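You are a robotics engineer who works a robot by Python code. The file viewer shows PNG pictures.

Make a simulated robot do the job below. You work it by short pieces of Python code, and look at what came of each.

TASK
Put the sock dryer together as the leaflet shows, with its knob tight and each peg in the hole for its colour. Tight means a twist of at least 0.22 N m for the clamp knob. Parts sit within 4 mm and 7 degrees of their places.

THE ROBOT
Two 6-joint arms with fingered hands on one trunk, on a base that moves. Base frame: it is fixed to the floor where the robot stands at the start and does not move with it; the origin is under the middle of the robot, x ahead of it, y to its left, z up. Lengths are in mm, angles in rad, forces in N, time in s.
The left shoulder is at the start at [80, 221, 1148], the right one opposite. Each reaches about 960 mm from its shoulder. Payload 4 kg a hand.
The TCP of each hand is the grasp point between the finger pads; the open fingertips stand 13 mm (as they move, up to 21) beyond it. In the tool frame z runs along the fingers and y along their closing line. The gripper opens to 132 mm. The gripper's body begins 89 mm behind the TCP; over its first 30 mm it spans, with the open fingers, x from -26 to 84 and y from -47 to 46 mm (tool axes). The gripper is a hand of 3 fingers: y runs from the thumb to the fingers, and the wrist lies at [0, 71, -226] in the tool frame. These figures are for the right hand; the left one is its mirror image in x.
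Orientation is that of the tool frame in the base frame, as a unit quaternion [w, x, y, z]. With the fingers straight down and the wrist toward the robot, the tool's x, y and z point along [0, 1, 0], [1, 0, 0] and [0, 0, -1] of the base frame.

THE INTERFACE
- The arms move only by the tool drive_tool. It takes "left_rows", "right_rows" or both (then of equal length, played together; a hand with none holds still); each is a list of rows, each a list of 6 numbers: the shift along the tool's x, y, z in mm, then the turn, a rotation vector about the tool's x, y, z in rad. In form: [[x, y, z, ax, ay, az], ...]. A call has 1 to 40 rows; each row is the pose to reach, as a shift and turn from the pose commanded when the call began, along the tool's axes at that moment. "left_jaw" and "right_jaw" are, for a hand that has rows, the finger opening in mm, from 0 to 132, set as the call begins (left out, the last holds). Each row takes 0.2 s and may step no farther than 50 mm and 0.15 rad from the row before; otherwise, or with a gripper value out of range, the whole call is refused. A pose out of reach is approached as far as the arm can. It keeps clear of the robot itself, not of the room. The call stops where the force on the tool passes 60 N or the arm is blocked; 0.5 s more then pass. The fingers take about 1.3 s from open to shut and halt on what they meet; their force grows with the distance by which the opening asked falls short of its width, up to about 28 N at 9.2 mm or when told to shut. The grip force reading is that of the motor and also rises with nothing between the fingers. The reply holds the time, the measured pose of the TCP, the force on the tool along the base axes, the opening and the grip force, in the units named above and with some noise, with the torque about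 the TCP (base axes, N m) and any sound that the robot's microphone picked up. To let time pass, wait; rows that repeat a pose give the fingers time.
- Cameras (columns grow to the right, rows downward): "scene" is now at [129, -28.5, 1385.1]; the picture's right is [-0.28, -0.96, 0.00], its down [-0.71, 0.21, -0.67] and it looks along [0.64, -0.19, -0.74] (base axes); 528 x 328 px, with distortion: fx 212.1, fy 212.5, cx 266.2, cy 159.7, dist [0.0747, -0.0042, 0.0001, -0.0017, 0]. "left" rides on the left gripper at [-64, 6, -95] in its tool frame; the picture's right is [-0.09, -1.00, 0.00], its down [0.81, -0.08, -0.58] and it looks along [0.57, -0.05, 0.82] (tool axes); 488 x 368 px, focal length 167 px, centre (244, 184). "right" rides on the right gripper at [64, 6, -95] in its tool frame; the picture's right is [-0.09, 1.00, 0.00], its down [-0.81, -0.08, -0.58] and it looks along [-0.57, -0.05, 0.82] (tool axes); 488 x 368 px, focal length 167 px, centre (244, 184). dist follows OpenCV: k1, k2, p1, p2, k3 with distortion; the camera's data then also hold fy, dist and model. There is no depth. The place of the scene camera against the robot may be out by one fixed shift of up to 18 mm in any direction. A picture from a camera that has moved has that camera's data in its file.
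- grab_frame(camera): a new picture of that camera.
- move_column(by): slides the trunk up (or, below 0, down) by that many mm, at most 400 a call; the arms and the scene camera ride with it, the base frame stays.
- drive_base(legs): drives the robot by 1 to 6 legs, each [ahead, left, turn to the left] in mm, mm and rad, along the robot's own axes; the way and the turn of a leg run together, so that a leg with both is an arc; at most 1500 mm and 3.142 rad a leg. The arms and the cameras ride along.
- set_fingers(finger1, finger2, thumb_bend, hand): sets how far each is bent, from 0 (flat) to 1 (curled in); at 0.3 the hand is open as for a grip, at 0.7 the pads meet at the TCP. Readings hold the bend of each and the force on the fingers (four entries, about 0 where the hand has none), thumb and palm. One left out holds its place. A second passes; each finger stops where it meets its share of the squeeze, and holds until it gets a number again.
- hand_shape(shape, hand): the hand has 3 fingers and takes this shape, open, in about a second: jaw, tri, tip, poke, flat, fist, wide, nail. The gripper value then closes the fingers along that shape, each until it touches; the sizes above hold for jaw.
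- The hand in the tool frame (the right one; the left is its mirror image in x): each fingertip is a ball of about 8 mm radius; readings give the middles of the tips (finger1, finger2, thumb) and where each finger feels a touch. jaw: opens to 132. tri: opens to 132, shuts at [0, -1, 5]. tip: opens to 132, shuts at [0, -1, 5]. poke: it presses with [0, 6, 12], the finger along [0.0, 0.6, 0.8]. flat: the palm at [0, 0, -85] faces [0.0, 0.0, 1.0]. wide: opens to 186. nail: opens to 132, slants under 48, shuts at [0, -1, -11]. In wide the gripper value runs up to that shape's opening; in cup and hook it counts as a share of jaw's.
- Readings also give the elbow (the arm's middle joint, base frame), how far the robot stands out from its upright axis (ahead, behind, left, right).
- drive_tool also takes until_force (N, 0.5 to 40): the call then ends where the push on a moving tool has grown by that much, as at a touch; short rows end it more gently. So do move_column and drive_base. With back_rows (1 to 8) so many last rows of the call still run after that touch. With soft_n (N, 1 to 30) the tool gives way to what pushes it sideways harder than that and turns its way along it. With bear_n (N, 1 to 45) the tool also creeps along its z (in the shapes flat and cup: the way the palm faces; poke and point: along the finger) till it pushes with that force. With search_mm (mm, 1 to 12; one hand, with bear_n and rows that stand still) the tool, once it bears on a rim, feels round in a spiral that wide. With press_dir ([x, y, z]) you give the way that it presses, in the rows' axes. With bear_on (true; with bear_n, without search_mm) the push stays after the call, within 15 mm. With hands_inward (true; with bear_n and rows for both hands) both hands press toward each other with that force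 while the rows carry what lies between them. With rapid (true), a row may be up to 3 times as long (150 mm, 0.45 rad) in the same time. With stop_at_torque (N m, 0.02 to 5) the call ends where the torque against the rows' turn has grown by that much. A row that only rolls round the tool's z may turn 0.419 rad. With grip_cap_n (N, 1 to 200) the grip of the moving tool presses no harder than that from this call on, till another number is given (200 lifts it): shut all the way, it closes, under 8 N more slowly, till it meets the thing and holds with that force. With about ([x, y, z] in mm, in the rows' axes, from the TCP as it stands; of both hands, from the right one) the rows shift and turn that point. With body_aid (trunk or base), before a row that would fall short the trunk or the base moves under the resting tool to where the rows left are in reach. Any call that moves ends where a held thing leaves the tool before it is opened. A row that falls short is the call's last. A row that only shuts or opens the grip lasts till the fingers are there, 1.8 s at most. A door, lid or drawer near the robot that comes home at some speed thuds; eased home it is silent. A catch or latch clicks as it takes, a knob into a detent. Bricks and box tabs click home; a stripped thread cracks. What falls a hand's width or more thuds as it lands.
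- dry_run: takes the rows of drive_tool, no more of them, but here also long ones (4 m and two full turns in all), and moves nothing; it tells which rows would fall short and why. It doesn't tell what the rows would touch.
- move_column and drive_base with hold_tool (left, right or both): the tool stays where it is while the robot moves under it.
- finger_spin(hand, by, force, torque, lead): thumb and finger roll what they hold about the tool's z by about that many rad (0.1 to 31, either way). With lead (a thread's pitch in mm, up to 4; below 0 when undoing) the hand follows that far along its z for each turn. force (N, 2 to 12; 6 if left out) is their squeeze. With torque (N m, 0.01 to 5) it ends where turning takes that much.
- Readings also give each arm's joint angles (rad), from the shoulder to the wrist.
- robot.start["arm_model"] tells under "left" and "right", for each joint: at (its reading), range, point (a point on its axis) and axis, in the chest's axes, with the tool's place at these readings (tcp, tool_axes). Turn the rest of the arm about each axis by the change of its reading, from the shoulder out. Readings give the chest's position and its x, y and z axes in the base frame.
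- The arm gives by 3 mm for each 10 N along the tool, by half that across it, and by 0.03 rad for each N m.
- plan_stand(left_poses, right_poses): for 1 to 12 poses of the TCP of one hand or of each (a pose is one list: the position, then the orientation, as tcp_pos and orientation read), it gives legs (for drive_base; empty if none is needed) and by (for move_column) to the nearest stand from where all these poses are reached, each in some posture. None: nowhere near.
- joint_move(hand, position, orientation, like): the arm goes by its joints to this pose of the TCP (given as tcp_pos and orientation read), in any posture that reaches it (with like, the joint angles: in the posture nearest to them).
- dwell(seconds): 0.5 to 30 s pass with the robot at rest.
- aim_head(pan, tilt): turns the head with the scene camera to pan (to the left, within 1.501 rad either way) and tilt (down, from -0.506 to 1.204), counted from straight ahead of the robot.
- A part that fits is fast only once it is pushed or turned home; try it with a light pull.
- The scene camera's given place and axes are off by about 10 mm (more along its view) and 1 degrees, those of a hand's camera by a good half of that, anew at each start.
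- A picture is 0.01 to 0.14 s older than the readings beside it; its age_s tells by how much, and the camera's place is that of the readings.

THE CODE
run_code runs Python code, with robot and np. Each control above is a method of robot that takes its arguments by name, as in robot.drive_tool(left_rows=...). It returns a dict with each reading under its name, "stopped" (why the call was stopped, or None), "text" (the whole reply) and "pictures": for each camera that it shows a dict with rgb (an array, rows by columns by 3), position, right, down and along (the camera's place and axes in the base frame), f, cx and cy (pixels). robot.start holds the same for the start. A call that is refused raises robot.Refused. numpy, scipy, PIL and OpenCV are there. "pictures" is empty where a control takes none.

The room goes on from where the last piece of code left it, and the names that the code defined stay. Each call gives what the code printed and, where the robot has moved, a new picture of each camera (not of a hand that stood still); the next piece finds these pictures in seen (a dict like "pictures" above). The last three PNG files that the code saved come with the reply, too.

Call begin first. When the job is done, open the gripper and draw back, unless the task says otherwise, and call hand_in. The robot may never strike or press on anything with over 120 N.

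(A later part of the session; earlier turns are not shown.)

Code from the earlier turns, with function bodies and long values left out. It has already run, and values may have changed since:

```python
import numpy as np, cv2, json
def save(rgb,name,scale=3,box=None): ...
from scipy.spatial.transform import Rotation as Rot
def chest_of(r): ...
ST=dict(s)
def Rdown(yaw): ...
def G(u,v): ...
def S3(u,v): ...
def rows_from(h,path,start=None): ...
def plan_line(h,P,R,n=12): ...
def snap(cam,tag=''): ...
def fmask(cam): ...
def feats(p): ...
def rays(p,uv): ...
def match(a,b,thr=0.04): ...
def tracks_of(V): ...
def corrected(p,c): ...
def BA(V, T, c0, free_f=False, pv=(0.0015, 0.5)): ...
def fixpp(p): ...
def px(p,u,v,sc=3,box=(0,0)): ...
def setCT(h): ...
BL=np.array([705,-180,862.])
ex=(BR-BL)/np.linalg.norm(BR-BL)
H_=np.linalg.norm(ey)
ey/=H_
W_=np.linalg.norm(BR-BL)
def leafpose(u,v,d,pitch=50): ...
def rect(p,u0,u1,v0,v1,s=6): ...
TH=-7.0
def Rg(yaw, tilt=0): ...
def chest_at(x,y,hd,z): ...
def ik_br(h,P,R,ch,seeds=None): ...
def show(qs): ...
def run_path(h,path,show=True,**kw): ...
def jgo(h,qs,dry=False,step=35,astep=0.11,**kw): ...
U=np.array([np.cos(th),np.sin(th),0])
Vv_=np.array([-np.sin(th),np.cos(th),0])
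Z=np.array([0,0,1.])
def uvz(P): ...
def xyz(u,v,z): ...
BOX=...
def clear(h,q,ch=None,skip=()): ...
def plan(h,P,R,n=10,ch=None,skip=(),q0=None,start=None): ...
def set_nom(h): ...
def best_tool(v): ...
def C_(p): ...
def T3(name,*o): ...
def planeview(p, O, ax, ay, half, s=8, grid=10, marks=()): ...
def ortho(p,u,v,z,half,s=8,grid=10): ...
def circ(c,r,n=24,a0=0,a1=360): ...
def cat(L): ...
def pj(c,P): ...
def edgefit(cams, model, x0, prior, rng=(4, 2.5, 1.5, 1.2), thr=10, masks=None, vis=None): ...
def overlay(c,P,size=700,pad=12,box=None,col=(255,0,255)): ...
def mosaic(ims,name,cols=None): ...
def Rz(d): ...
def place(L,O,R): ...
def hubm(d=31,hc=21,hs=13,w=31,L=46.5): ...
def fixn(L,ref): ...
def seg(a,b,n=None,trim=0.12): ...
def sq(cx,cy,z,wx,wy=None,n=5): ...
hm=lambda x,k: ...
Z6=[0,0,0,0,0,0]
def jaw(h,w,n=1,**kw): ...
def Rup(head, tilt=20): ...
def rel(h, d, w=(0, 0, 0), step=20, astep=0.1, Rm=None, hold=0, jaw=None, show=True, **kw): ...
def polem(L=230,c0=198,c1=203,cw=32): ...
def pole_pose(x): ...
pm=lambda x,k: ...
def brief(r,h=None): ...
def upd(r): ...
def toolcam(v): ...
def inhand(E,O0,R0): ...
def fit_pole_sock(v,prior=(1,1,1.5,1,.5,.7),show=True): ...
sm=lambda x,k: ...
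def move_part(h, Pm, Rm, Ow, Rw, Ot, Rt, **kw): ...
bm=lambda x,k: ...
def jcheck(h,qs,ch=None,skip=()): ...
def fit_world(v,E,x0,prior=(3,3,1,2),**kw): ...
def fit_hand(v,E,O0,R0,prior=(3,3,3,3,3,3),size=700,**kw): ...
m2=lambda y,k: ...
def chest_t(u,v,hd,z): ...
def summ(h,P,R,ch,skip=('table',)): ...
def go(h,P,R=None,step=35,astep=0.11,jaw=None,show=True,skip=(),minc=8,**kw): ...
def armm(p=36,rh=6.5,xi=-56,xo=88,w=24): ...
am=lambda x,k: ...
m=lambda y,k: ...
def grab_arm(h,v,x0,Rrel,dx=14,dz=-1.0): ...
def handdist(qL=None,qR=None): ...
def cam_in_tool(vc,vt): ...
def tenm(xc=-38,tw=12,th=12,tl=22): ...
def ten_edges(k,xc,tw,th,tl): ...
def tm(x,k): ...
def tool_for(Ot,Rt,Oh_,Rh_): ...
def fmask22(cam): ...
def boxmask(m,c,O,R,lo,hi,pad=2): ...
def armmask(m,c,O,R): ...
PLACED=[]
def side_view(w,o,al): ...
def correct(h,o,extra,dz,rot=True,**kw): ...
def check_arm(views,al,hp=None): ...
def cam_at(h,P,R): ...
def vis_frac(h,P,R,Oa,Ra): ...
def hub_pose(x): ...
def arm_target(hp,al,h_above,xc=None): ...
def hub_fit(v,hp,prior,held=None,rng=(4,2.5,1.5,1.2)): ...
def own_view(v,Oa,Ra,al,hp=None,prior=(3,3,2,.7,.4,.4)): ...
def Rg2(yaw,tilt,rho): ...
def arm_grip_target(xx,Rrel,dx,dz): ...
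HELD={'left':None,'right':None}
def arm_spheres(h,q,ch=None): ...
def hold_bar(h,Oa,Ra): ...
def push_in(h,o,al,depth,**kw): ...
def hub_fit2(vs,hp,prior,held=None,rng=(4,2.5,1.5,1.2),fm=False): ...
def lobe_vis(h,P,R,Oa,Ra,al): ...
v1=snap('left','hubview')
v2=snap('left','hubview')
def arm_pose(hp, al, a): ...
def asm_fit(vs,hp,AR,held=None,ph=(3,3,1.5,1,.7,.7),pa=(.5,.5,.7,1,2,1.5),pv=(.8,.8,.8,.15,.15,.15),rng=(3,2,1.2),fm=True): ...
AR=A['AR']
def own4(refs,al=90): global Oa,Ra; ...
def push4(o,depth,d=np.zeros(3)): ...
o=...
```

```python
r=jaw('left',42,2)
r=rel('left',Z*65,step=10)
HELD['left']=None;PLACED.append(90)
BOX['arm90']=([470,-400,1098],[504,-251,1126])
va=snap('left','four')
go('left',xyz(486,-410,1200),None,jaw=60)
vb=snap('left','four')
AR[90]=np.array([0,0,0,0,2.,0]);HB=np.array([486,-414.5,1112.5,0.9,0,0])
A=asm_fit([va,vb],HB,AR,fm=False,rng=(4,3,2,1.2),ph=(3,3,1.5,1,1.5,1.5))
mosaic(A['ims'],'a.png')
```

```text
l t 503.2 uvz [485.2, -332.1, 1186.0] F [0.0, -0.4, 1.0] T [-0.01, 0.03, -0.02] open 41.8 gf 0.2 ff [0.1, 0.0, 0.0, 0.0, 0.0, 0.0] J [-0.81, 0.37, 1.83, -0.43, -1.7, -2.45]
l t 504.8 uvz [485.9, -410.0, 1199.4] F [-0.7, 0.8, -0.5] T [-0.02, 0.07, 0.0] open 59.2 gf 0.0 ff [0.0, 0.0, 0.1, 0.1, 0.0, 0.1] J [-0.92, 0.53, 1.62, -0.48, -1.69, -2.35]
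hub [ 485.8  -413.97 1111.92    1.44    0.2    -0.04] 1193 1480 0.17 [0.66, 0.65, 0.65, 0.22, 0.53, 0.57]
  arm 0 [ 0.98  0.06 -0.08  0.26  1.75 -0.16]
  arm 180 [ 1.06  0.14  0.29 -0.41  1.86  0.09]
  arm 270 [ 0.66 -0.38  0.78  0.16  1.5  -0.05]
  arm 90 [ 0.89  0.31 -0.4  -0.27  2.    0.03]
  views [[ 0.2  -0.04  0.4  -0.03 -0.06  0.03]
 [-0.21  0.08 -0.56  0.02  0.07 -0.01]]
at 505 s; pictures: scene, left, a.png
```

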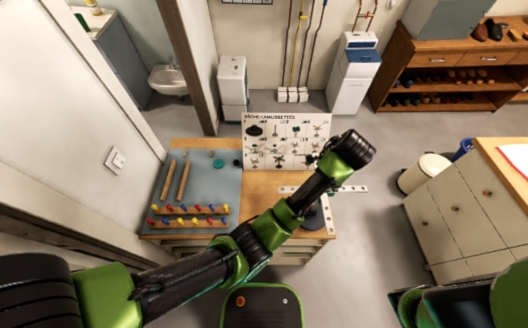

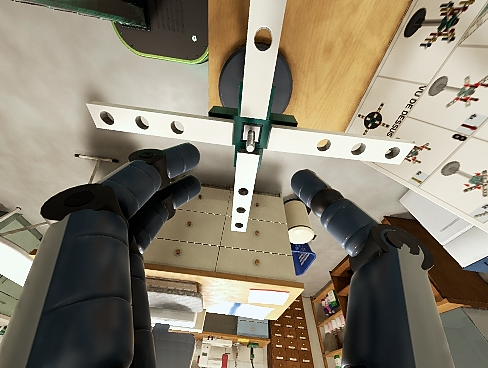

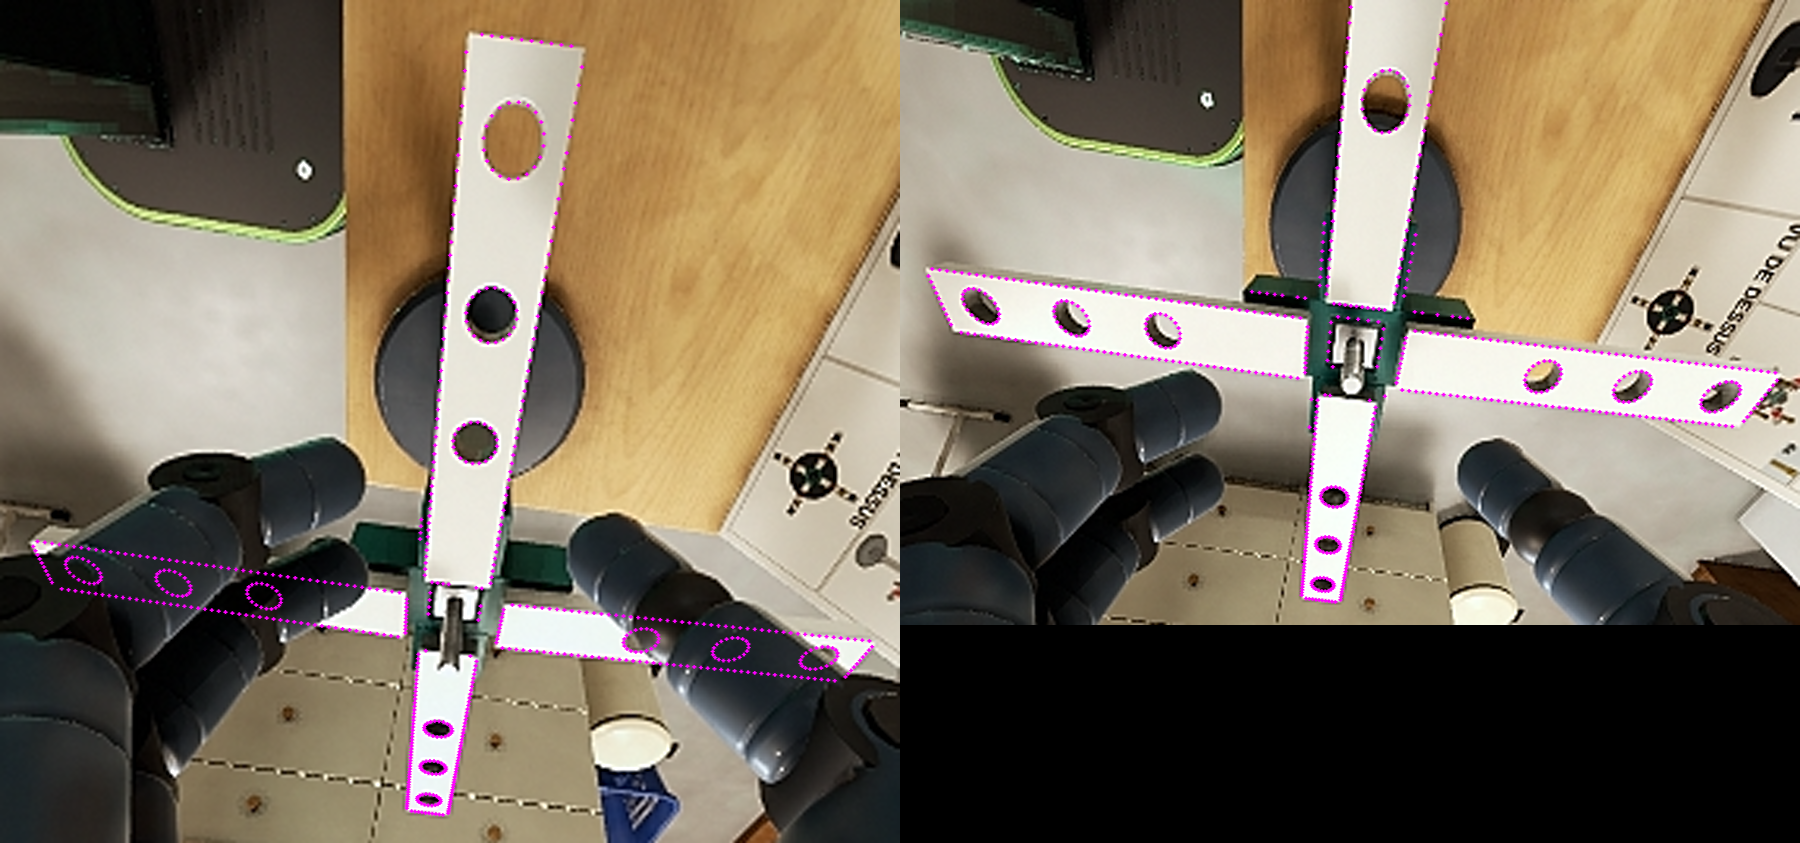

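```python
HB=A['hp'];AR=A['AR'];print(HB)
chs=uvz(chest_of(ST)[0]);print(chs)
for zt in (1580,1520,1460,1400):
    ch_=chest_t(chs[0],chs[1],0,zt)
    print(zt)
    for nm,P in (('disc',xyz(753.5,40,882)),('knob',xyz(754.5,-53.5,885)),('stud',xyz(486,-414,1140))):
        for yaw in (0,90,-90,180):
            s=summ('left',P,Rdown(TH+yaw),ch_,skip=('table','stud','pole','arm0','arm90','arm180','arm270'))
            if s: print('  ',nm,yaw,s)
print(np.round(ST['right_joint angles'],2),clear('right',np.array(ST['right_joint angles'])))
```

```text
[ 485.8  -413.97 1111.92    1.44    0.2    -0.04]
[  26.17 -203.33 1580.6 ]
1580
   stud 90 [([-0.76, 0.45, 1.54, 0.49, -1.48, 2.42], {})]
   stud 180 [([-0.95, 0.47, 1.52, -0.55, -1.54, -2.3], {})]
1520
   knob 180 [([-0.12, 0.72, 0.51, -0.15, -0.54, -2.92], {'leaf': (11, 'palm')})]
   stud 90 [([-0.76, 0.51, 1.63, 0.49, -1.61, 2.48], {})]
   stud 180 [([-0.95, 0.53, 1.6, -0.55, -1.66, -2.38], {})]
1460
   knob 180 [([-0.12, 0.61, 0.89, -0.11, -0.8, -2.97], {'leaf': (11, 'palm')})]
   stud 90 [([-0.76, 0.59, 1.69, 0.49, -1.74, 2.55], {})]
   stud 180 [([-0.95, 0.61, 1.66, -0.56, -1.78, -2.45], {})]
1400
   disc 90 [([0.14, 0.96, 0.39, 0.69, -1.5, 1.33], {'leaf': (48, 'knuckle')})]
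   disc -90 [([-0.07, 0.91, 0.5, -0.7, -1.49, -1.41], {'leaf': (48, 'knuckle')})]
   knob 90 [([-0.0, 0.89, 0.54, 0.7, -1.46, 1.48], {'leaf': (-21, 'knuckle')})]
   knob 180 [([-0.12, 0.59, 1.1, -0.09, -0.99, -3.0], {'leaf': (11, 'palm')})]
   stud 90 [([-0.76, 0.69, 1.72, 0.51, -1.85, 2.61], {})]
   stud 180 [([-0.95, 0.71, 1.69, -0.58, -1.89, -2.53], {})]
[ 1.36  0.25  0.    2.2   0.41 -1.71  2.7 ] {'table': (371, 'elbow'), 'pegs': (576, 'elbow'), 'wall': (697, 'upper'), 'switch': (858, 'upper'), 'base': (336, 'elbow'), 'pole': (268, 'elbow'), 'stud': (309, 'elbow'), 'hooks': (639, 'upper'), 'arm180': (173, 'elbow'), 'arm270': (280, 'elbow'), 'arm0': (331, 'elbow'), 'arm90': (311, 'elbow'), 'leaf': (621, 'elbow')}
at 505 s; pictures: none, as the robot has not moved
```

```python
SK=('table','stud','pole','arm0','arm90','arm180','arm270')
for zt in (1460,1420):
    ch_=chest_t(chs[0],chs[1],0,zt)
    print(zt)
    for nm,P in (('disc',xyz(753.5,40,882)),('disc+150',xyz(700,40,1030)),('knob',xyz(754.5,-53.5,885)),('stud',xyz(486,-414,1140)),('stud+',xyz(486,-414,1200))):
        for yaw in (185,200,215,230):
            s=summ('left',P,Rdown(TH+yaw),ch_,skip=SK)
            if s: print('  ',nm,yaw,s)
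print(uvz(BL),uvz(BL+ex*W_),uvz(BL+ey*H_))
print(ST['stands out'] if 'stands out' in ST else [k for k in ST])
```

```text
1460
   disc 200 [([-0.0, 0.61, 0.88, -0.3, -0.84, -2.66], {})]
   disc 215 [([-0.03, 0.64, 0.81, -0.5, -0.93, -2.31], {})]
   disc 230 [([-0.05, 0.71, 0.7, -0.64, -1.04, -1.99], {})]
   disc+150 200 [([-0.0, 0.47, 1.54, -0.23, -1.35, -2.82], {})]
   disc+150 215 [([-0.03, 0.49, 1.51, -0.4, -1.42, -2.56], {})]
   disc+150 230 [([-0.06, 0.53, 1.45, -0.54, -1.52, -2.31], {})]
   knob 185 [([-0.13, 0.61, 0.88, -0.19, -0.82, -2.84], {'leaf': (11, 'palm')})]
   knob 200 [([-0.16, 0.64, 0.83, -0.42, -0.88, -2.46], {'leaf': (9, 'tip')})]
   knob 215 [([-0.19, 0.69, 0.73, -0.58, -0.99, -2.13], {'leaf': (-1, 'tip')})]
   knob 230 [([-0.2, 0.78, 0.57, -0.69, -1.09, -1.82], {'leaf': (-9, 'tip')})]
   stud 185 [([-0.95, 0.62, 1.64, -0.61, -1.81, -2.39], {})]
   stud 200 [([-0.97, 0.66, 1.57, -0.72, -1.92, -2.19], {})]
   stud+ 185 [([-0.95, 0.72, 1.67, -0.63, -1.91, -2.46], {})]
   stud+ 200 [([-0.97, 0.75, 1.6, -0.75, -2.01, -2.28], {})]
1420
   disc 200 [([-0.0, 0.59, 1.03, -0.27, -0.97, -2.71], {})]
   disc 215 [([-0.03, 0.62, 0.98, -0.46, -1.05, -2.38], {})]
   disc 230 [([-0.05, 0.67, 0.89, -0.59, -1.16, -2.09], {})]
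   disc+150 200 [([-0.0, 0.51, 1.6, -0.23, -1.45, -2.84], {})]
   disc+150 215 [([-0.03, 0.53, 1.56, -0.4, -1.51, -2.59], {})]
   disc+150 230 [([-0.06, 0.56, 1.51, -0.54, -1.6, -2.36], {})]
   knob 185 [([-0.13, 0.59, 1.03, -0.17, -0.94, -2.87], {'leaf': (11, 'palm')})]
   knob 200 [([-0.16, 0.62, 0.99, -0.38, -1.01, -2.53], {'leaf': (9, 'tip')})]
   knob 215 [([-0.19, 0.66, 0.91, -0.54, -1.11, -2.21], {'leaf': (-1, 'tip')})]
   knob 230 [([-0.2, 0.73, 0.8, -0.65, -1.22, -1.93], {'leaf': (-9, 'tip')})]
   stud 185 [([-0.95, 0.68, 1.66, -0.62, -1.88, -2.44], {})]
   stud 200 [([-0.97, 0.72, 1.59, -0.74, -1.98, -2.25], {})]
   stud+ 185 [([-0.95, 0.79, 1.67, -0.65, -1.98, -2.51], {})]
[721.68 -92.74 862.  ] [ 721.5  -517.93  861.  ] [ 869.03  -93.42 1126.  ]
[538.0, 290.0, 318.0, 720.0]
at 505 s; pictures: none, as the robot has not moved
```

```python
RD=Rdown(TH+200)
print(plan('left',xyz(640,-100,1230),RD))
go('left',xyz(560,-280,1240),Rdown(TH+190))
go('left',xyz(690,-10,1160),RD)
print(clear('right',np.array(ST['right_joint angles']),chest_t(chs[0],chs[1],0,1460)))
r=upd(robot.move_column(by=-120));brief(r)
vd1=snap('left','disc');save(vd1['rgb'],'a.png',3)
```

```text
(True, 0.29, [-0.29, 0.47, 0.0, 1.8, -0.4, -1.67, -2.66], {'pole': (63, 'tip'), 'stud': (42, 'tip'), 'arm180': (56, 'tip'), 'arm270': (69, 'tip'), 'arm0': (53, 'tip'), 'arm90': (55, 'tip')})
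l t 506.8 uvz [560.4, -278.7, 1241.5] F [-0.2, 0.2, 0.7] T [-0.03, -0.01, 0.03] open 59.2 gf 0.0 ff [0.0, 0.0, 0.1, 0.0, 0.0, 0.0] J [-0.68, 0.5, 1.8, -0.52, -1.76, -2.52]
l t 509.3 uvz [690.9, -13.3, 1159.2] F [-0.1, 1.1, -0.4] T [0.0, 0.02, 0.0] open 59.3 gf 0.1 ff [0.0, 0.0, 0.1, 0.0, 0.0, 0.1] J [-0.11, 0.45, 1.6, -0.28, -1.41, -2.74]
{'table': (280, 'elbow'), 'pegs': (535, 'elbow'), 'wall': (697, 'upper'), 'switch': (827, 'upper'), 'base': (262, 'elbow'), 'pole': (249, 'elbow'), 'stud': (302, 'elbow'), 'hooks': (646, 'upper'), 'arm180': (153, 'elbow'), 'arm270': (266, 'elbow'), 'arm0': (319, 'elbow'), 'arm90': (298, 'elbow'), 'leaf': (567, 'elbow')}
l t 511.4 uvz [691.5, -12.0, 1039.3] F [0.8, 0.1, -0.2] T [0.0, 0.01, -0.02] open 59.3 gf 0.0 ff [0.0, 0.0, 0.0, 0.0, 0.1, 0.1] J [-0.11, 0.46, 1.6, -0.29, -1.41, -2.74]
r t 511.4 uvz [249.4, -864.3, 1127.6] F [0.5, 0.2, 0.3] T [0.0, -0.03, -0.04] open 42.4 gf 0.0 ff [0.0, 0.0, 0.0, 0.1, 0.1, 0.0] J [1.36, 0.25, 2.2, 0.41, -1.71, 2.7]
at 512 s; pictures: scene, right, left, a.png
```

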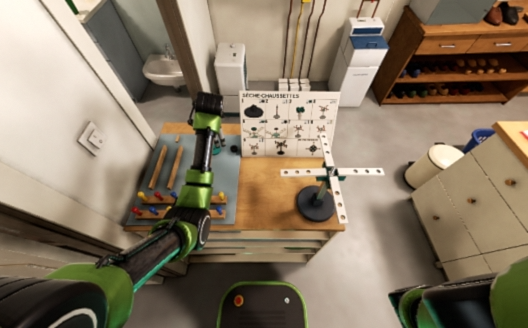

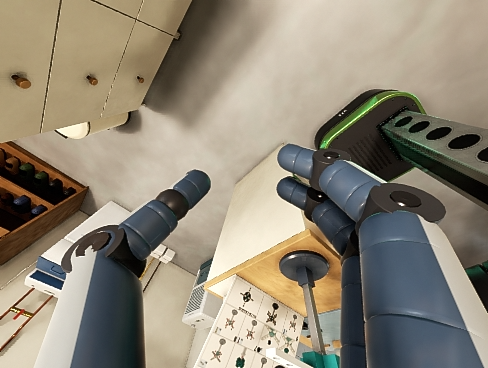

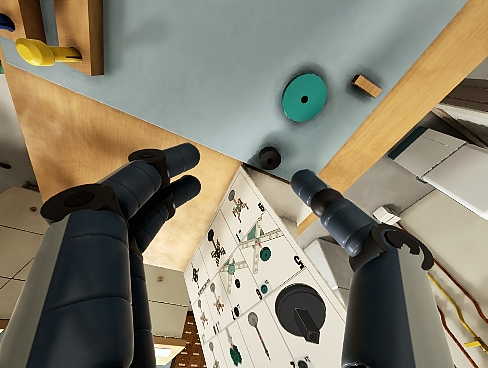

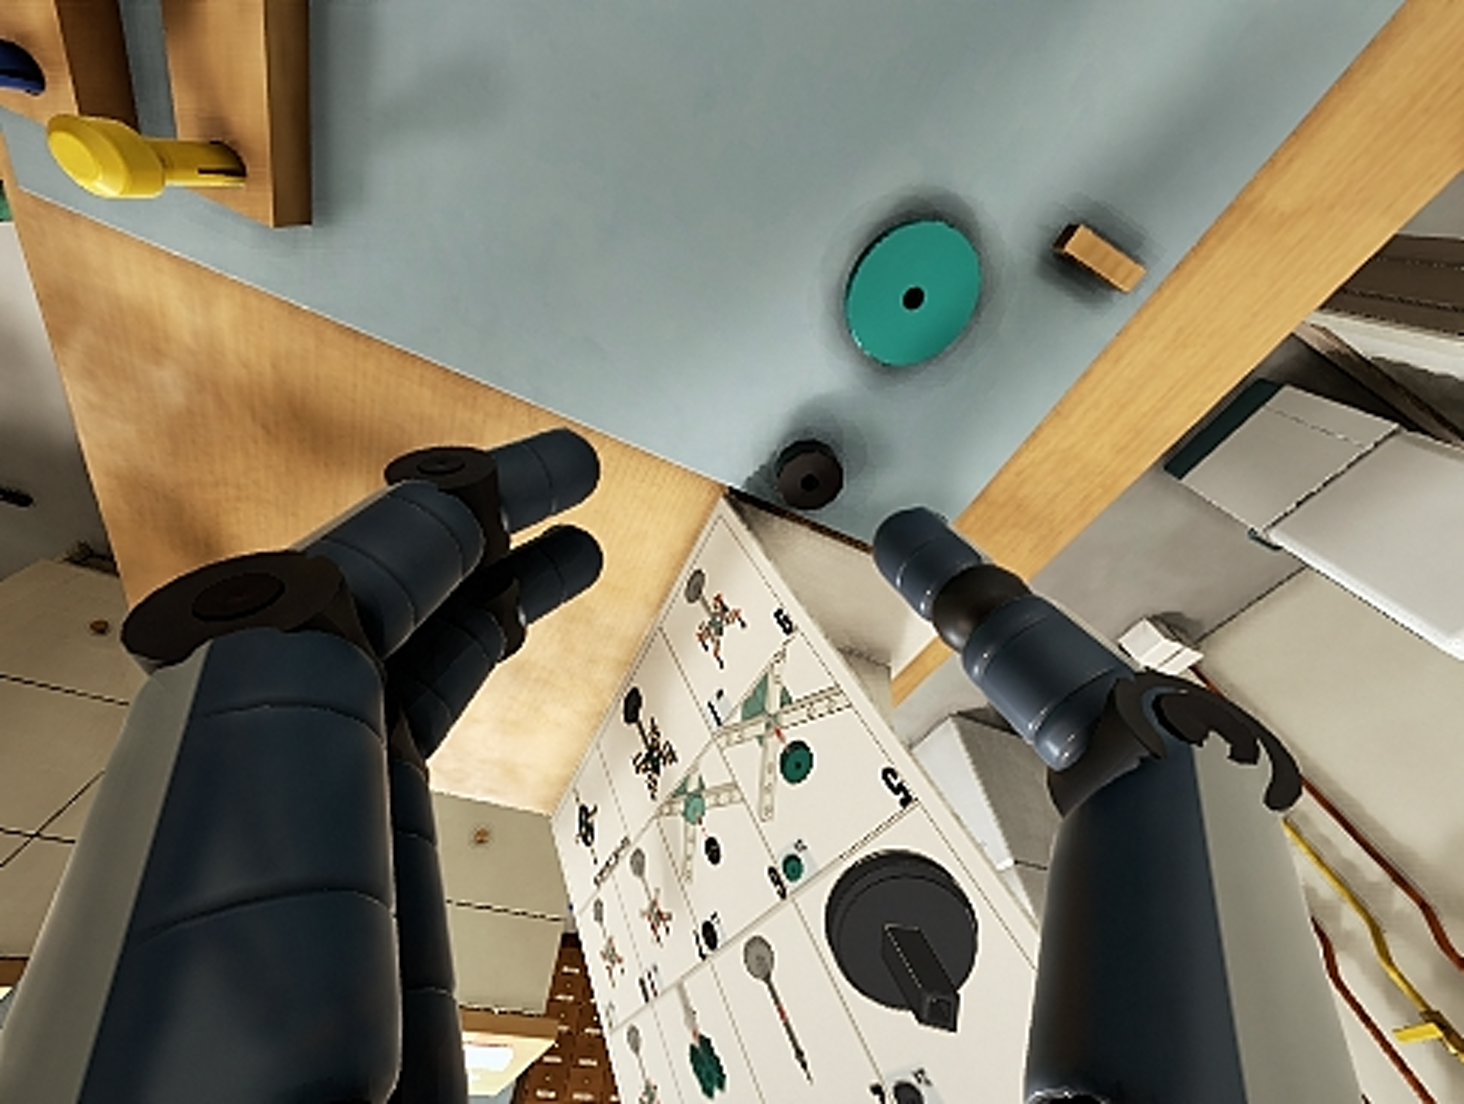

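```python
go('left',xyz(753.5,40,950),RD,jaw=76)
vd2=snap('left','disc');save(vd2['rgb'],'a.png',3)
mosaic([ortho(vd1,770,10,879.5,(90,70),5),ortho(vd2,770,10,879.5,(90,70),5)],'b.png')
```

```text
l t 513.3 uvz [752.6, 39.7, 950.3] F [-0.1, -0.6, 0.1] T [-0.01, -0.01, -0.02] open 75.2 gf 0.0 ff [0.1, 0.0, 0.1, 0.0, 0.1, 0.0] J [-0.01, 0.57, 1.14, -0.26, -1.06, -2.73]
at 514 s; pictures: scene, left, a.png, b.png
```

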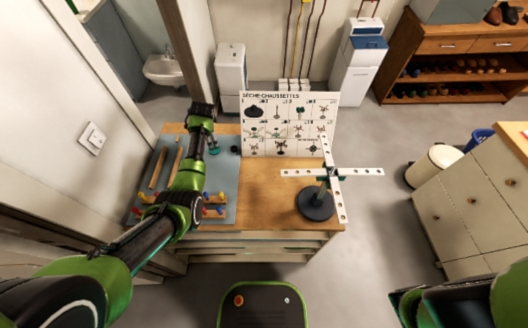

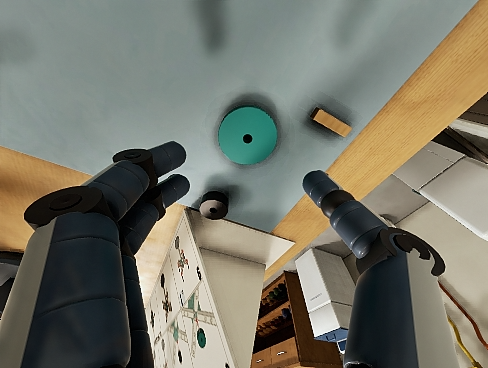

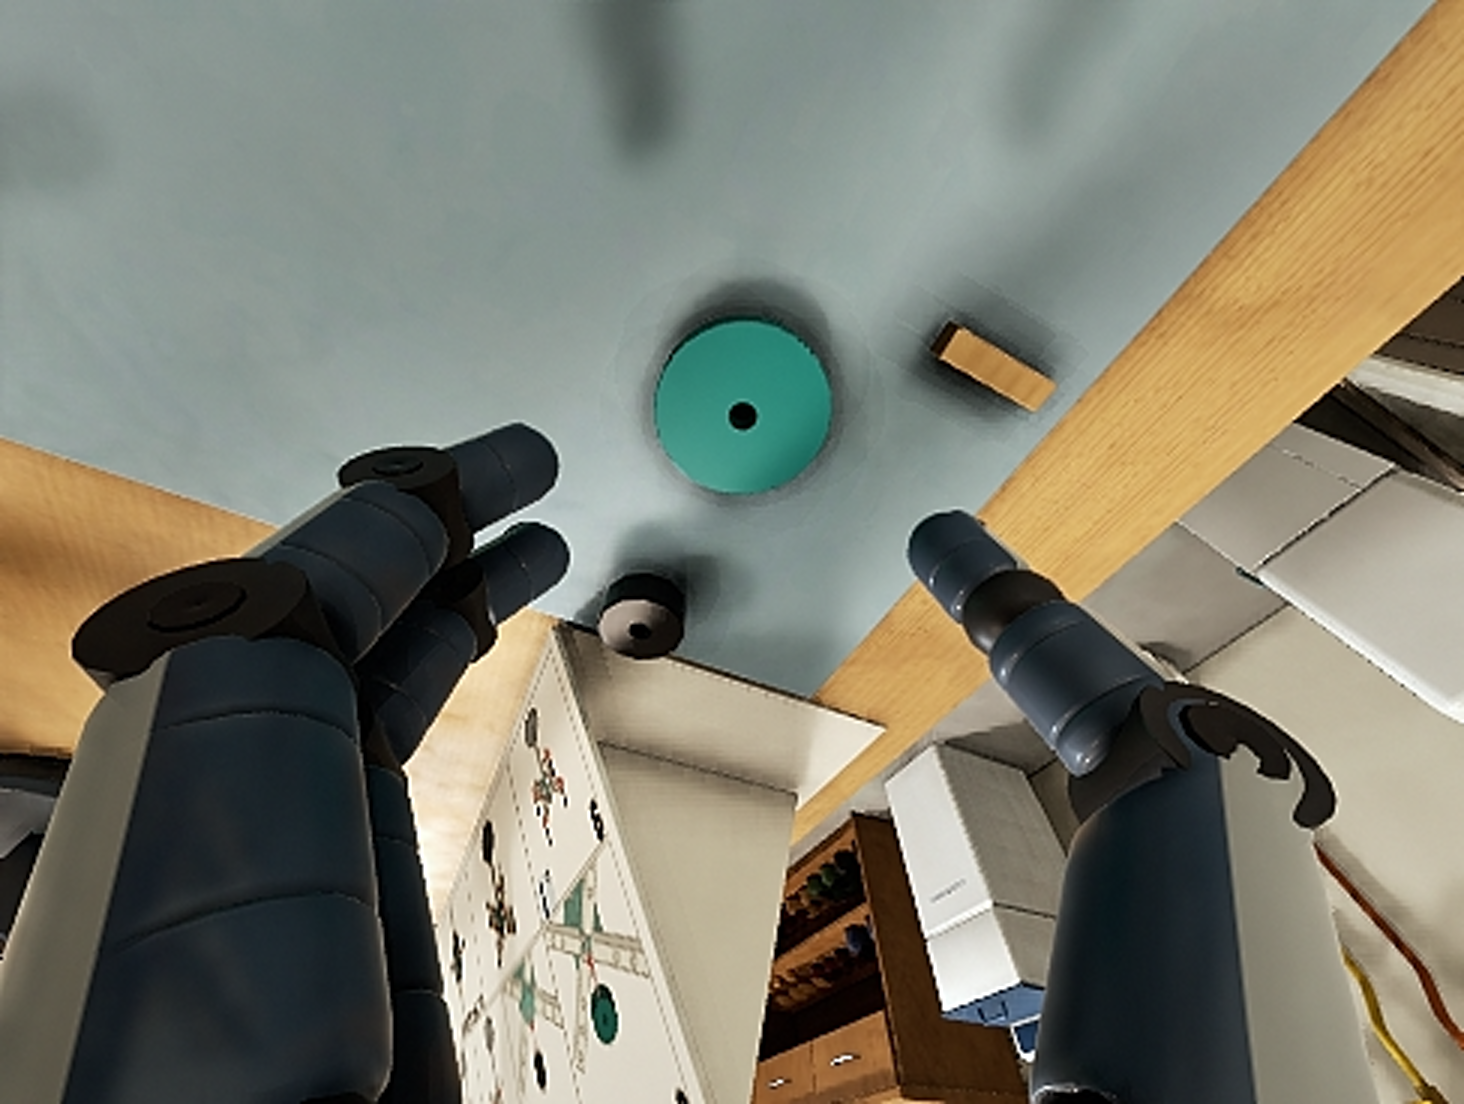

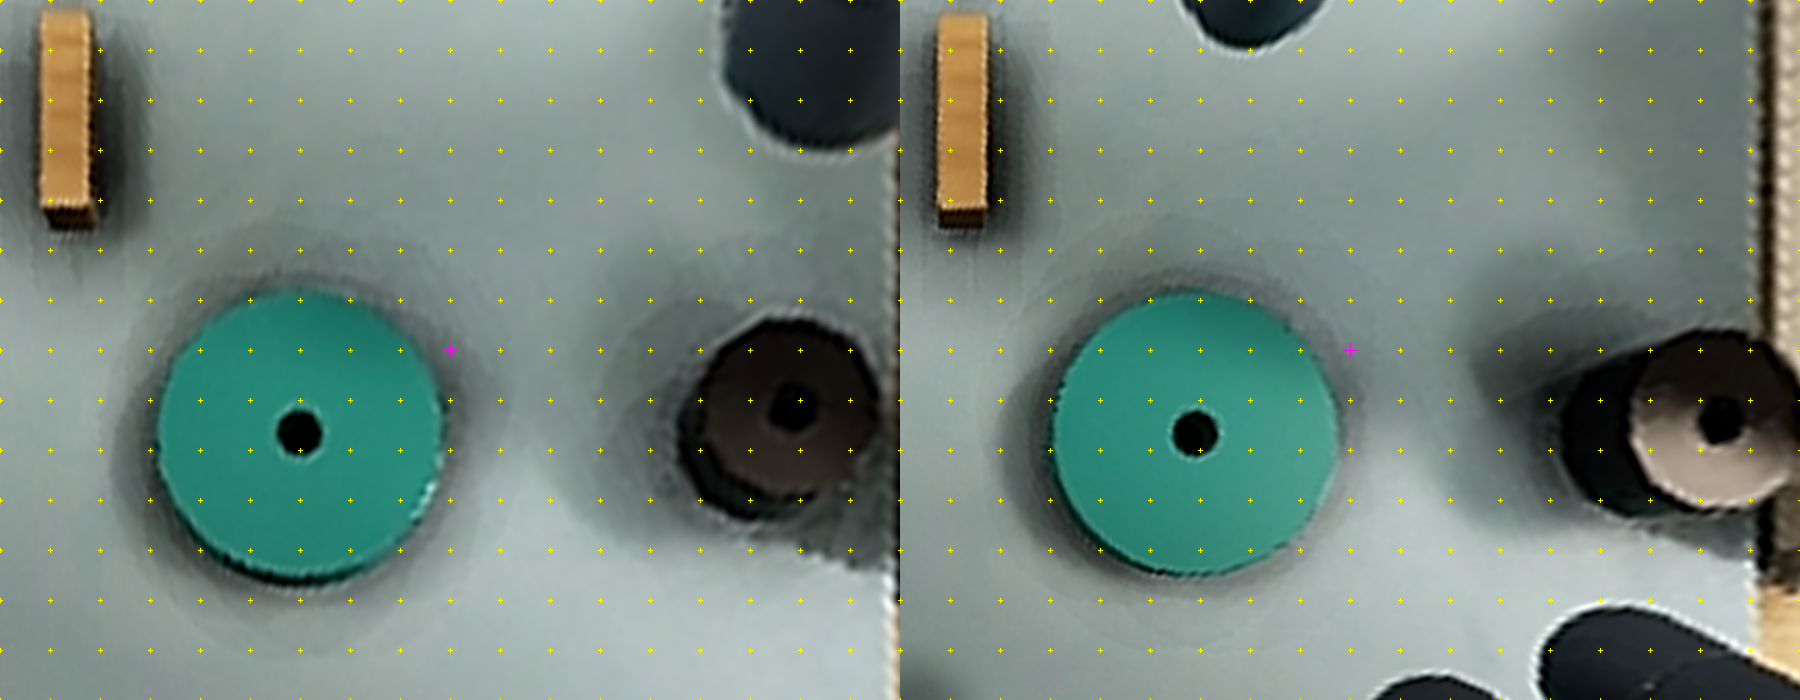

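```python
discm=lambda R=28.3,rh=4.6:[circ((0,0,0),R,60),circ((0,0,0),rh,20)]
cs=[C_(vd1),C_(vd2)]
m=lambda x,k: place(discm(x[3],x[4]),xyz(*x[:3]),np.eye(3))
xd,info=edgefit(cs,m,[753.5,40.5,879.5,28.3,4.6],[3,3,3,2,1],rng=(2.5,1.5,1.2));print(xd,info)
Pm,Rm=best_tool(vd2)
rel('left',xyz(xd[0],xd[1],892)-Pm,Rot.from_matrix(RD@Rm.T).as_rotvec(),Rm=Rm,step=12,until_force=3)
r=rel('left',-Z*14,step=1.0,until_force=2)
vd3=snap('left','disc');print(uvz(best_tool(vd3)[0]),ST['left_mean force'],ST['left_finger forces'],[(k,ST[k]) for k in ST if k.startswith('left') and ('tip' in k or 'touch' in k)])
x,im=fit_world(vd3,discm(*xd[3:]),[*xd[:3],0],prior=(3,3,2,.01));mosaic([im],'a.png')
```

```text
[753.75  40.12 877.68  28.64   4.5 ] {'n': 159, 'tot': 160, 'rms': 0.21, 'sd': [0.15, 0.12, 0.46, 0.1, 0.11]}
l t 516.5 uvz [753.0, 40.2, 892.9] F [0.2, -0.4, 0.4] T [-0.01, -0.02, -0.01] open 75.2 gf 0.0 ff [0.0, 0.0, 0.1, 0.0, 0.0, 0.1] J [-0.01, 0.59, 0.95, -0.29, -0.89, -2.67]
  >> ["stopped in row 13 (left hand): the force on the tool changed by as much as was asked; the commanded pose now lies on the row's line, as far along as the tool got"]
l t 519.6 uvz [754.9, 41.5, 881.9] F [-0.1, 0.4, -0.8] T [0.03, 0.0, 0.01] open 75.4 gf 0.2 ff [0.0, 0.1, 0.1, 0.0, 0.0, 0.0] J [-0.01, 0.6, 0.9, -0.3, -0.86, -2.66]
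STOPPED: stopped in row 13 (left hand): the force on the tool changed by as much as was asked; the commanded pose now lies on the row's line, as far along as the tool got
[755.21  41.25 882.27] [0.13, 0.47, 0.09] [0.0, 0.0, 0.1, 0.0, 0.0, 0.0] [('left_fingertips', [[-11.9, 46.0, 4.9], [12.7, 45.9, 5.6], [0.5, -47.1, 3.4]])]
[754.28  40.37 876.83   0.  ] {'n': 80, 'tot': 80, 'rms': 0.2, 'sd': [0.08, 0.13, 0.2, 0.01]}
at 520 s; pictures: scene, left, a.png
```

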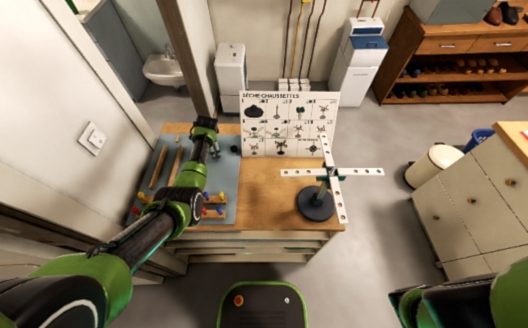

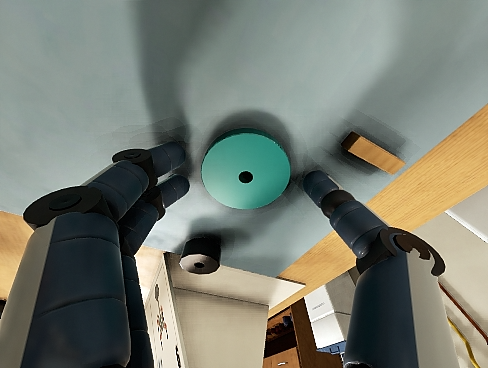

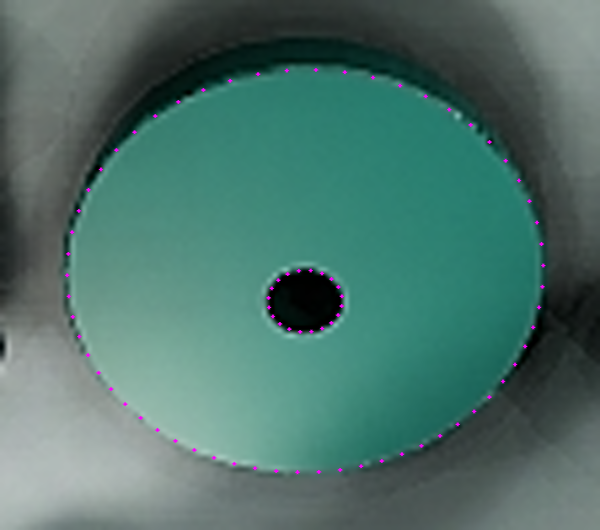

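```python
c=C_(vd3);cp=c['position'];dirc=cp-xyz(*x[:3]);a0=np.degrees(np.arctan2(dirc[1],dirc[0]))
cs=[C_(vd2),c]
def m(y,k):
    E=discm(y[3],y[4])
    if k==1:E=E+[circ((0,0,-y[5]),y[3],20,a0-40,a0+40)]
    return place(E,xyz(*y[:3])+(y[6:9] if k==0 else 0),np.eye(3))
y,info=edgefit(cs,m,[*x[:3],28.6,4.5,8,0,0,0],[3,3,3,2,1,3,.8,.8,.8],rng=(2.5,1.5,1.2),thr=6);print(y,info)
mosaic([overlay(c,m(y,1)[0],900)],'a.png')
print([k for k in ST])
```

```text
[754.39  40.04 876.35  28.8    4.63  10.92  -0.67  -0.07   0.1 ] {'n': 177, 'tot': 180, 'rms': 0.19, 'sd': [0.36, 0.69, 1.19, 0.36, 0.09, 0.46, 0.15, 0.21, 0.73]}
['stopped', 'text', 'clock', 'left_tcp_pos', 'left_orientation', 'left_wrist_force', 'left_ft_torque', 'left_opening', 'left_gripper_force', 'left_shape', 'left_bend', 'left_finger forces', 'left_fingertips', 'left_joint angles', 'left_elbow', 'right_tcp_pos', 'right_orientation', 'right_wrist_force', 'right_ft_torque', 'right_opening', 'right_gripper_force', 'right_shape', 'right_bend', 'right_finger forces', 'right_fingertips', 'right_joint angles', 'right_elbow', 'trunk travel left (down, up)', 'robot x, y, heading', 'stands out', 'chest position', 'chest axes', 'head pan, tilt', 'pictures', 'arm_model', "left joints allow a turn about the tool's z of", "right joints allow a turn about the tool's z of", 'stopped in row 17 (right hand)', 'stopped in row 18 (right hand)', 'stopped in row 13 (left hand)', 'left_mean force', 'right_mean force']
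at 520 s; pictures: a.png
```

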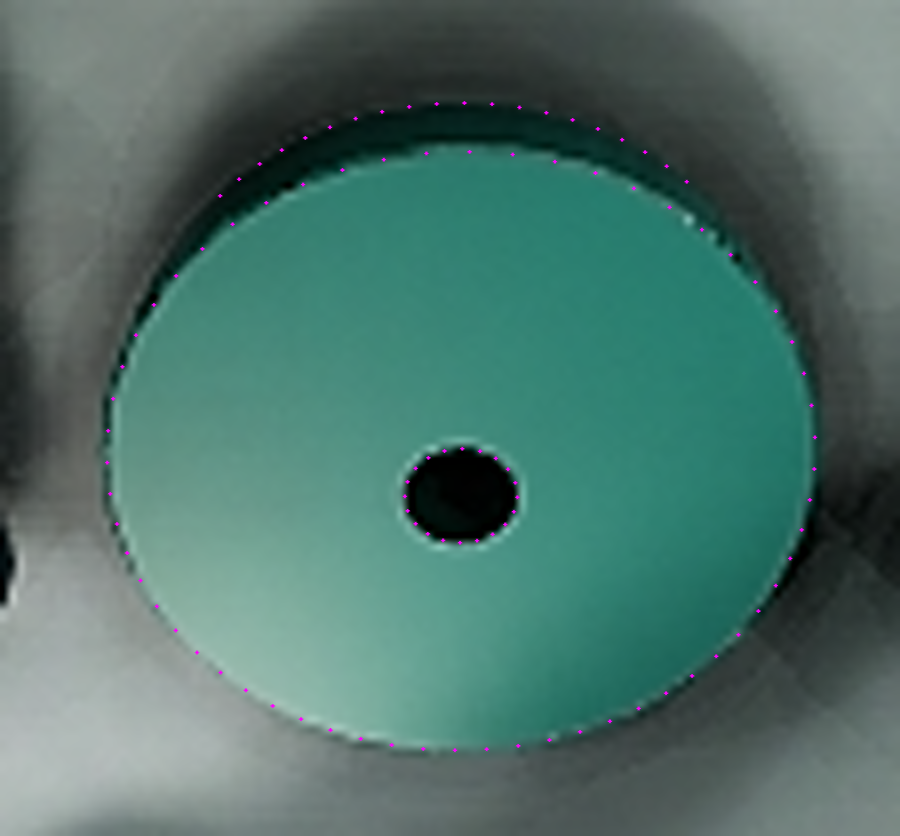

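```python
Pm,Rm=best_tool(vd3)
d=xyz(754.3,40.3,0)-Pm;d[2]=0
rel('left',d,Rm@[-0.02,0,0],Rm=Rm)
r=upd(robot.drive_tool(left_rows=[Z6]*2,bear_n=1.5));brief(r,'left');print(ST['left_fingertips'])
vd4=snap('left','disc')
r=jaw('left',30,2,grip_cap_n=14);brief(r,'left');print(ST['left_fingertips'])
r=rel('left',Z*12,step=3)
vd5=snap('left','disc');brief(ST,'left');print(ST['left_fingertips'])
Pm4,Rm4=best_tool(vd4)
Od,Rd=Rm4.T@(xyz(754.3,40.3,878)-Pm4),Rm4.T
Od,Rd,im=fit_hand(vd5,discm(28.4,4.55),Od,Rd,prior=(3,3,2,2,2,.01));mosaic([im],'a.png')
```

```text
l t 520.6 uvz [752.6, 41.6, 881.7] F [-0.3, 0.2, 1.0] T [0.0, 0.02, -0.01] open 75.4 gf 0.1 ff [0.0, 0.0, 0.0, 0.0, 0.3, 0.0] J [-0.01, 0.61, 0.88, -0.3, -0.87, -2.66]
l t 521.2 uvz [754.8, 40.9, 883.1] F [-0.2, 1.3, 1.9] T [0.04, -0.07, 0.02] open 75.4 gf 0.0 ff [0.0, 0.0, 0.0, 0.1, 1.5, 0.0] J [-0.01, 0.61, 0.88, -0.3, -0.86, -2.66]
[[-11.9, 46.0, 4.9], [12.7, 45.9, 5.6], [0.5, -47.1, 3.4]]
l t 523.0 uvz [754.2, 40.7, 882.3] F [2.0, 0.0, 2.6] T [0.03, -0.08, 0.02] open 50.8 gf 14.5 ff [6.8, 7.0, 0.0, 0.0, 15.9, 0.1] J [-0.01, 0.61, 0.88, -0.3, -0.86, -2.66]
[[-11.9, 33.7, 5.5], [11.9, 33.2, 4.5], [-0.4, -34.4, 3.4]]
l t 524.2 uvz [753.6, 40.9, 892.8] F [0.2, 0.3, -0.6] T [0.03, 0.0, -0.01] open 50.8 gf 14.0 ff [7.1, 7.3, 0.0, 0.0, 14.0, 0.0] J [-0.01, 0.6, 0.93, -0.29, -0.9, -2.68]
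l t 524.7 uvz [753.5, 40.9, 892.8] F [0.4, -0.4, 0.4] T [-0.01, 0.02, -0.02] open 50.8 gf 14.0 ff [7.1, 7.2, 0.0, 0.0, 13.9, 0.1] J [-0.01, 0.6, 0.93, -0.29, -0.9, -2.68]
[[-11.9, 33.7, 5.5], [11.9, 33.2, 4.5], [-0.4, -34.4, 3.4]]
inhand [0.29 1.27 4.69] [ 0.12  0.01 -0.  ] {'n': 76, 'tot': 80, 'rms': 0.2, 'sd': [0.19, 0.08, 0.32, 0.48, 0.56, 0.01]}
at 525 s; pictures: scene, left, a.png
```

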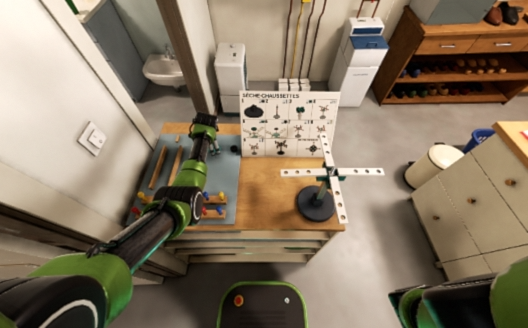

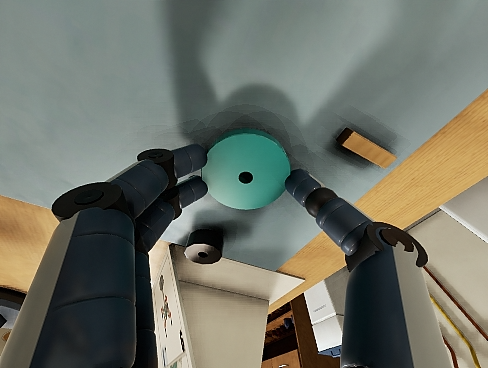

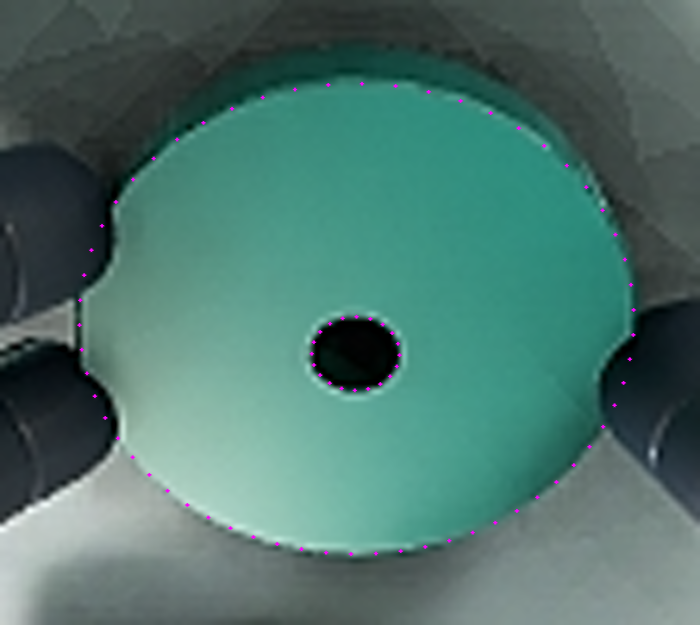

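```python
upd(robot.dwell(seconds=4))
vd6=snap('left','disc');brief(ST,'left')
Od2,Rd2,im=fit_hand(vd6,discm(28.4,4.55),Od,Rd,prior=(3,3,2,2,2,.01))
print(Od2-Od)
# stud top from the two views over the finished cross
mosaic([overlay(C_(vv),np.array([xyz(HB[0],HB[1],1147)]),600,22) for vv in (va,vb)],'a.png')
```

```text
l t 529.2 uvz [753.5, 40.9, 892.8] F [-0.1, 0.4, 0.1] T [-0.02, -0.01, 0.02] open 50.8 gf 13.7 ff [7.1, 7.2, 0.1, 0.1, 14.0, 0.1] J [-0.01, 0.6, 0.93, -0.29, -0.9, -2.68]
inhand [0.35 1.28 4.77] [ 0.03  0.02 -0.  ] {'n': 76, 'tot': 80, 'rms': 0.2, 'sd': [0.2, 0.09, 0.33, 0.48, 0.56, 0.01]}
[0.05 0.01 0.08]
at 529 s; pictures: scene, a.png
```

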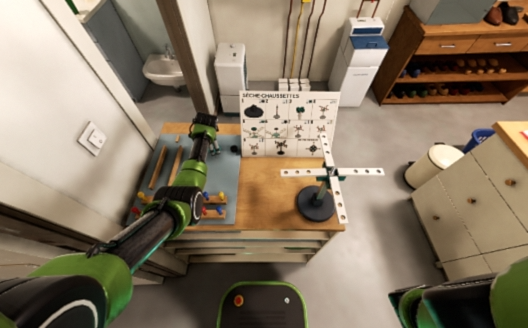

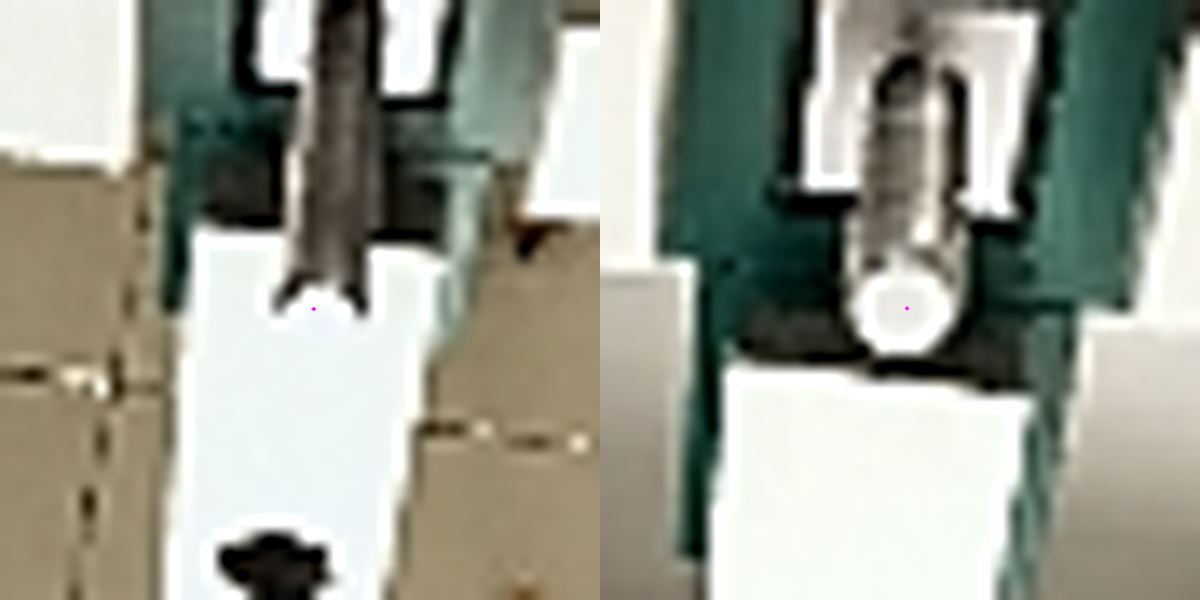

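```python
Od,Rd=Od2,Rd2
HELD['left']=[(Od+[0,0,5]+Rd@np.array([18*np.cos(a),18*np.sin(a),0]),11) for a in np.arange(0,6.28,.785)]
RS=Rdown(TH+182)
go('left',xyz(735,35,980),RD,skip=('table',),step=25)
go('left',xyz(600,-170,1210),Rdown(TH+192),step=30)
go('left',xyz(486,-414,1210),RS,step=30)
vs1=snap('left','stud')
Od2,Rd2,im=fit_hand(vs1,discm(28.4,4.55),Od,Rd,prior=(3,3,2,2,2,.01));save(vs1['rgb'],'a.png',3)
```

```text
l t 530.5 uvz [734.3, 34.3, 980.2] F [0.3, -0.1, 0.8] T [-0.02, 0.0, 0.03] open 50.8 gf 14.3 ff [7.0, 7.1, 0.1, 0.0, 13.8, 0.1] J [-0.02, 0.53, 1.31, -0.24, -1.18, -2.76]
l t 533.5 uvz [601.6, -170.5, 1209.4] F [1.1, 0.0, -0.3] T [-0.03, -0.01, 0.02] open 50.8 gf 14.2 ff [6.9, 7.3, 0.0, 0.1, 13.7, 0.1] J [-0.45, 0.62, 1.93, -0.44, -1.92, -2.76]
l t 535.8 uvz [484.0, -413.1, 1208.7] F [-0.4, 0.6, -0.2] T [-0.03, 0.0, 0.0] open 50.5 gf 14.2 ff [6.5, 7.5, 0.0, 0.0, 13.6, 0.1] J [-0.96, 0.73, 1.69, -0.61, -1.92, -2.52]
inhand [0.86 1.31 5.17] [0.06 0.51 0.  ] {'n': 74, 'tot': 80, 'rms': 0.16, 'sd': [0.18, 0.08, 0.34, 0.46, 0.53, 0.01]}
at 536 s; pictures: scene, left, a.png
```

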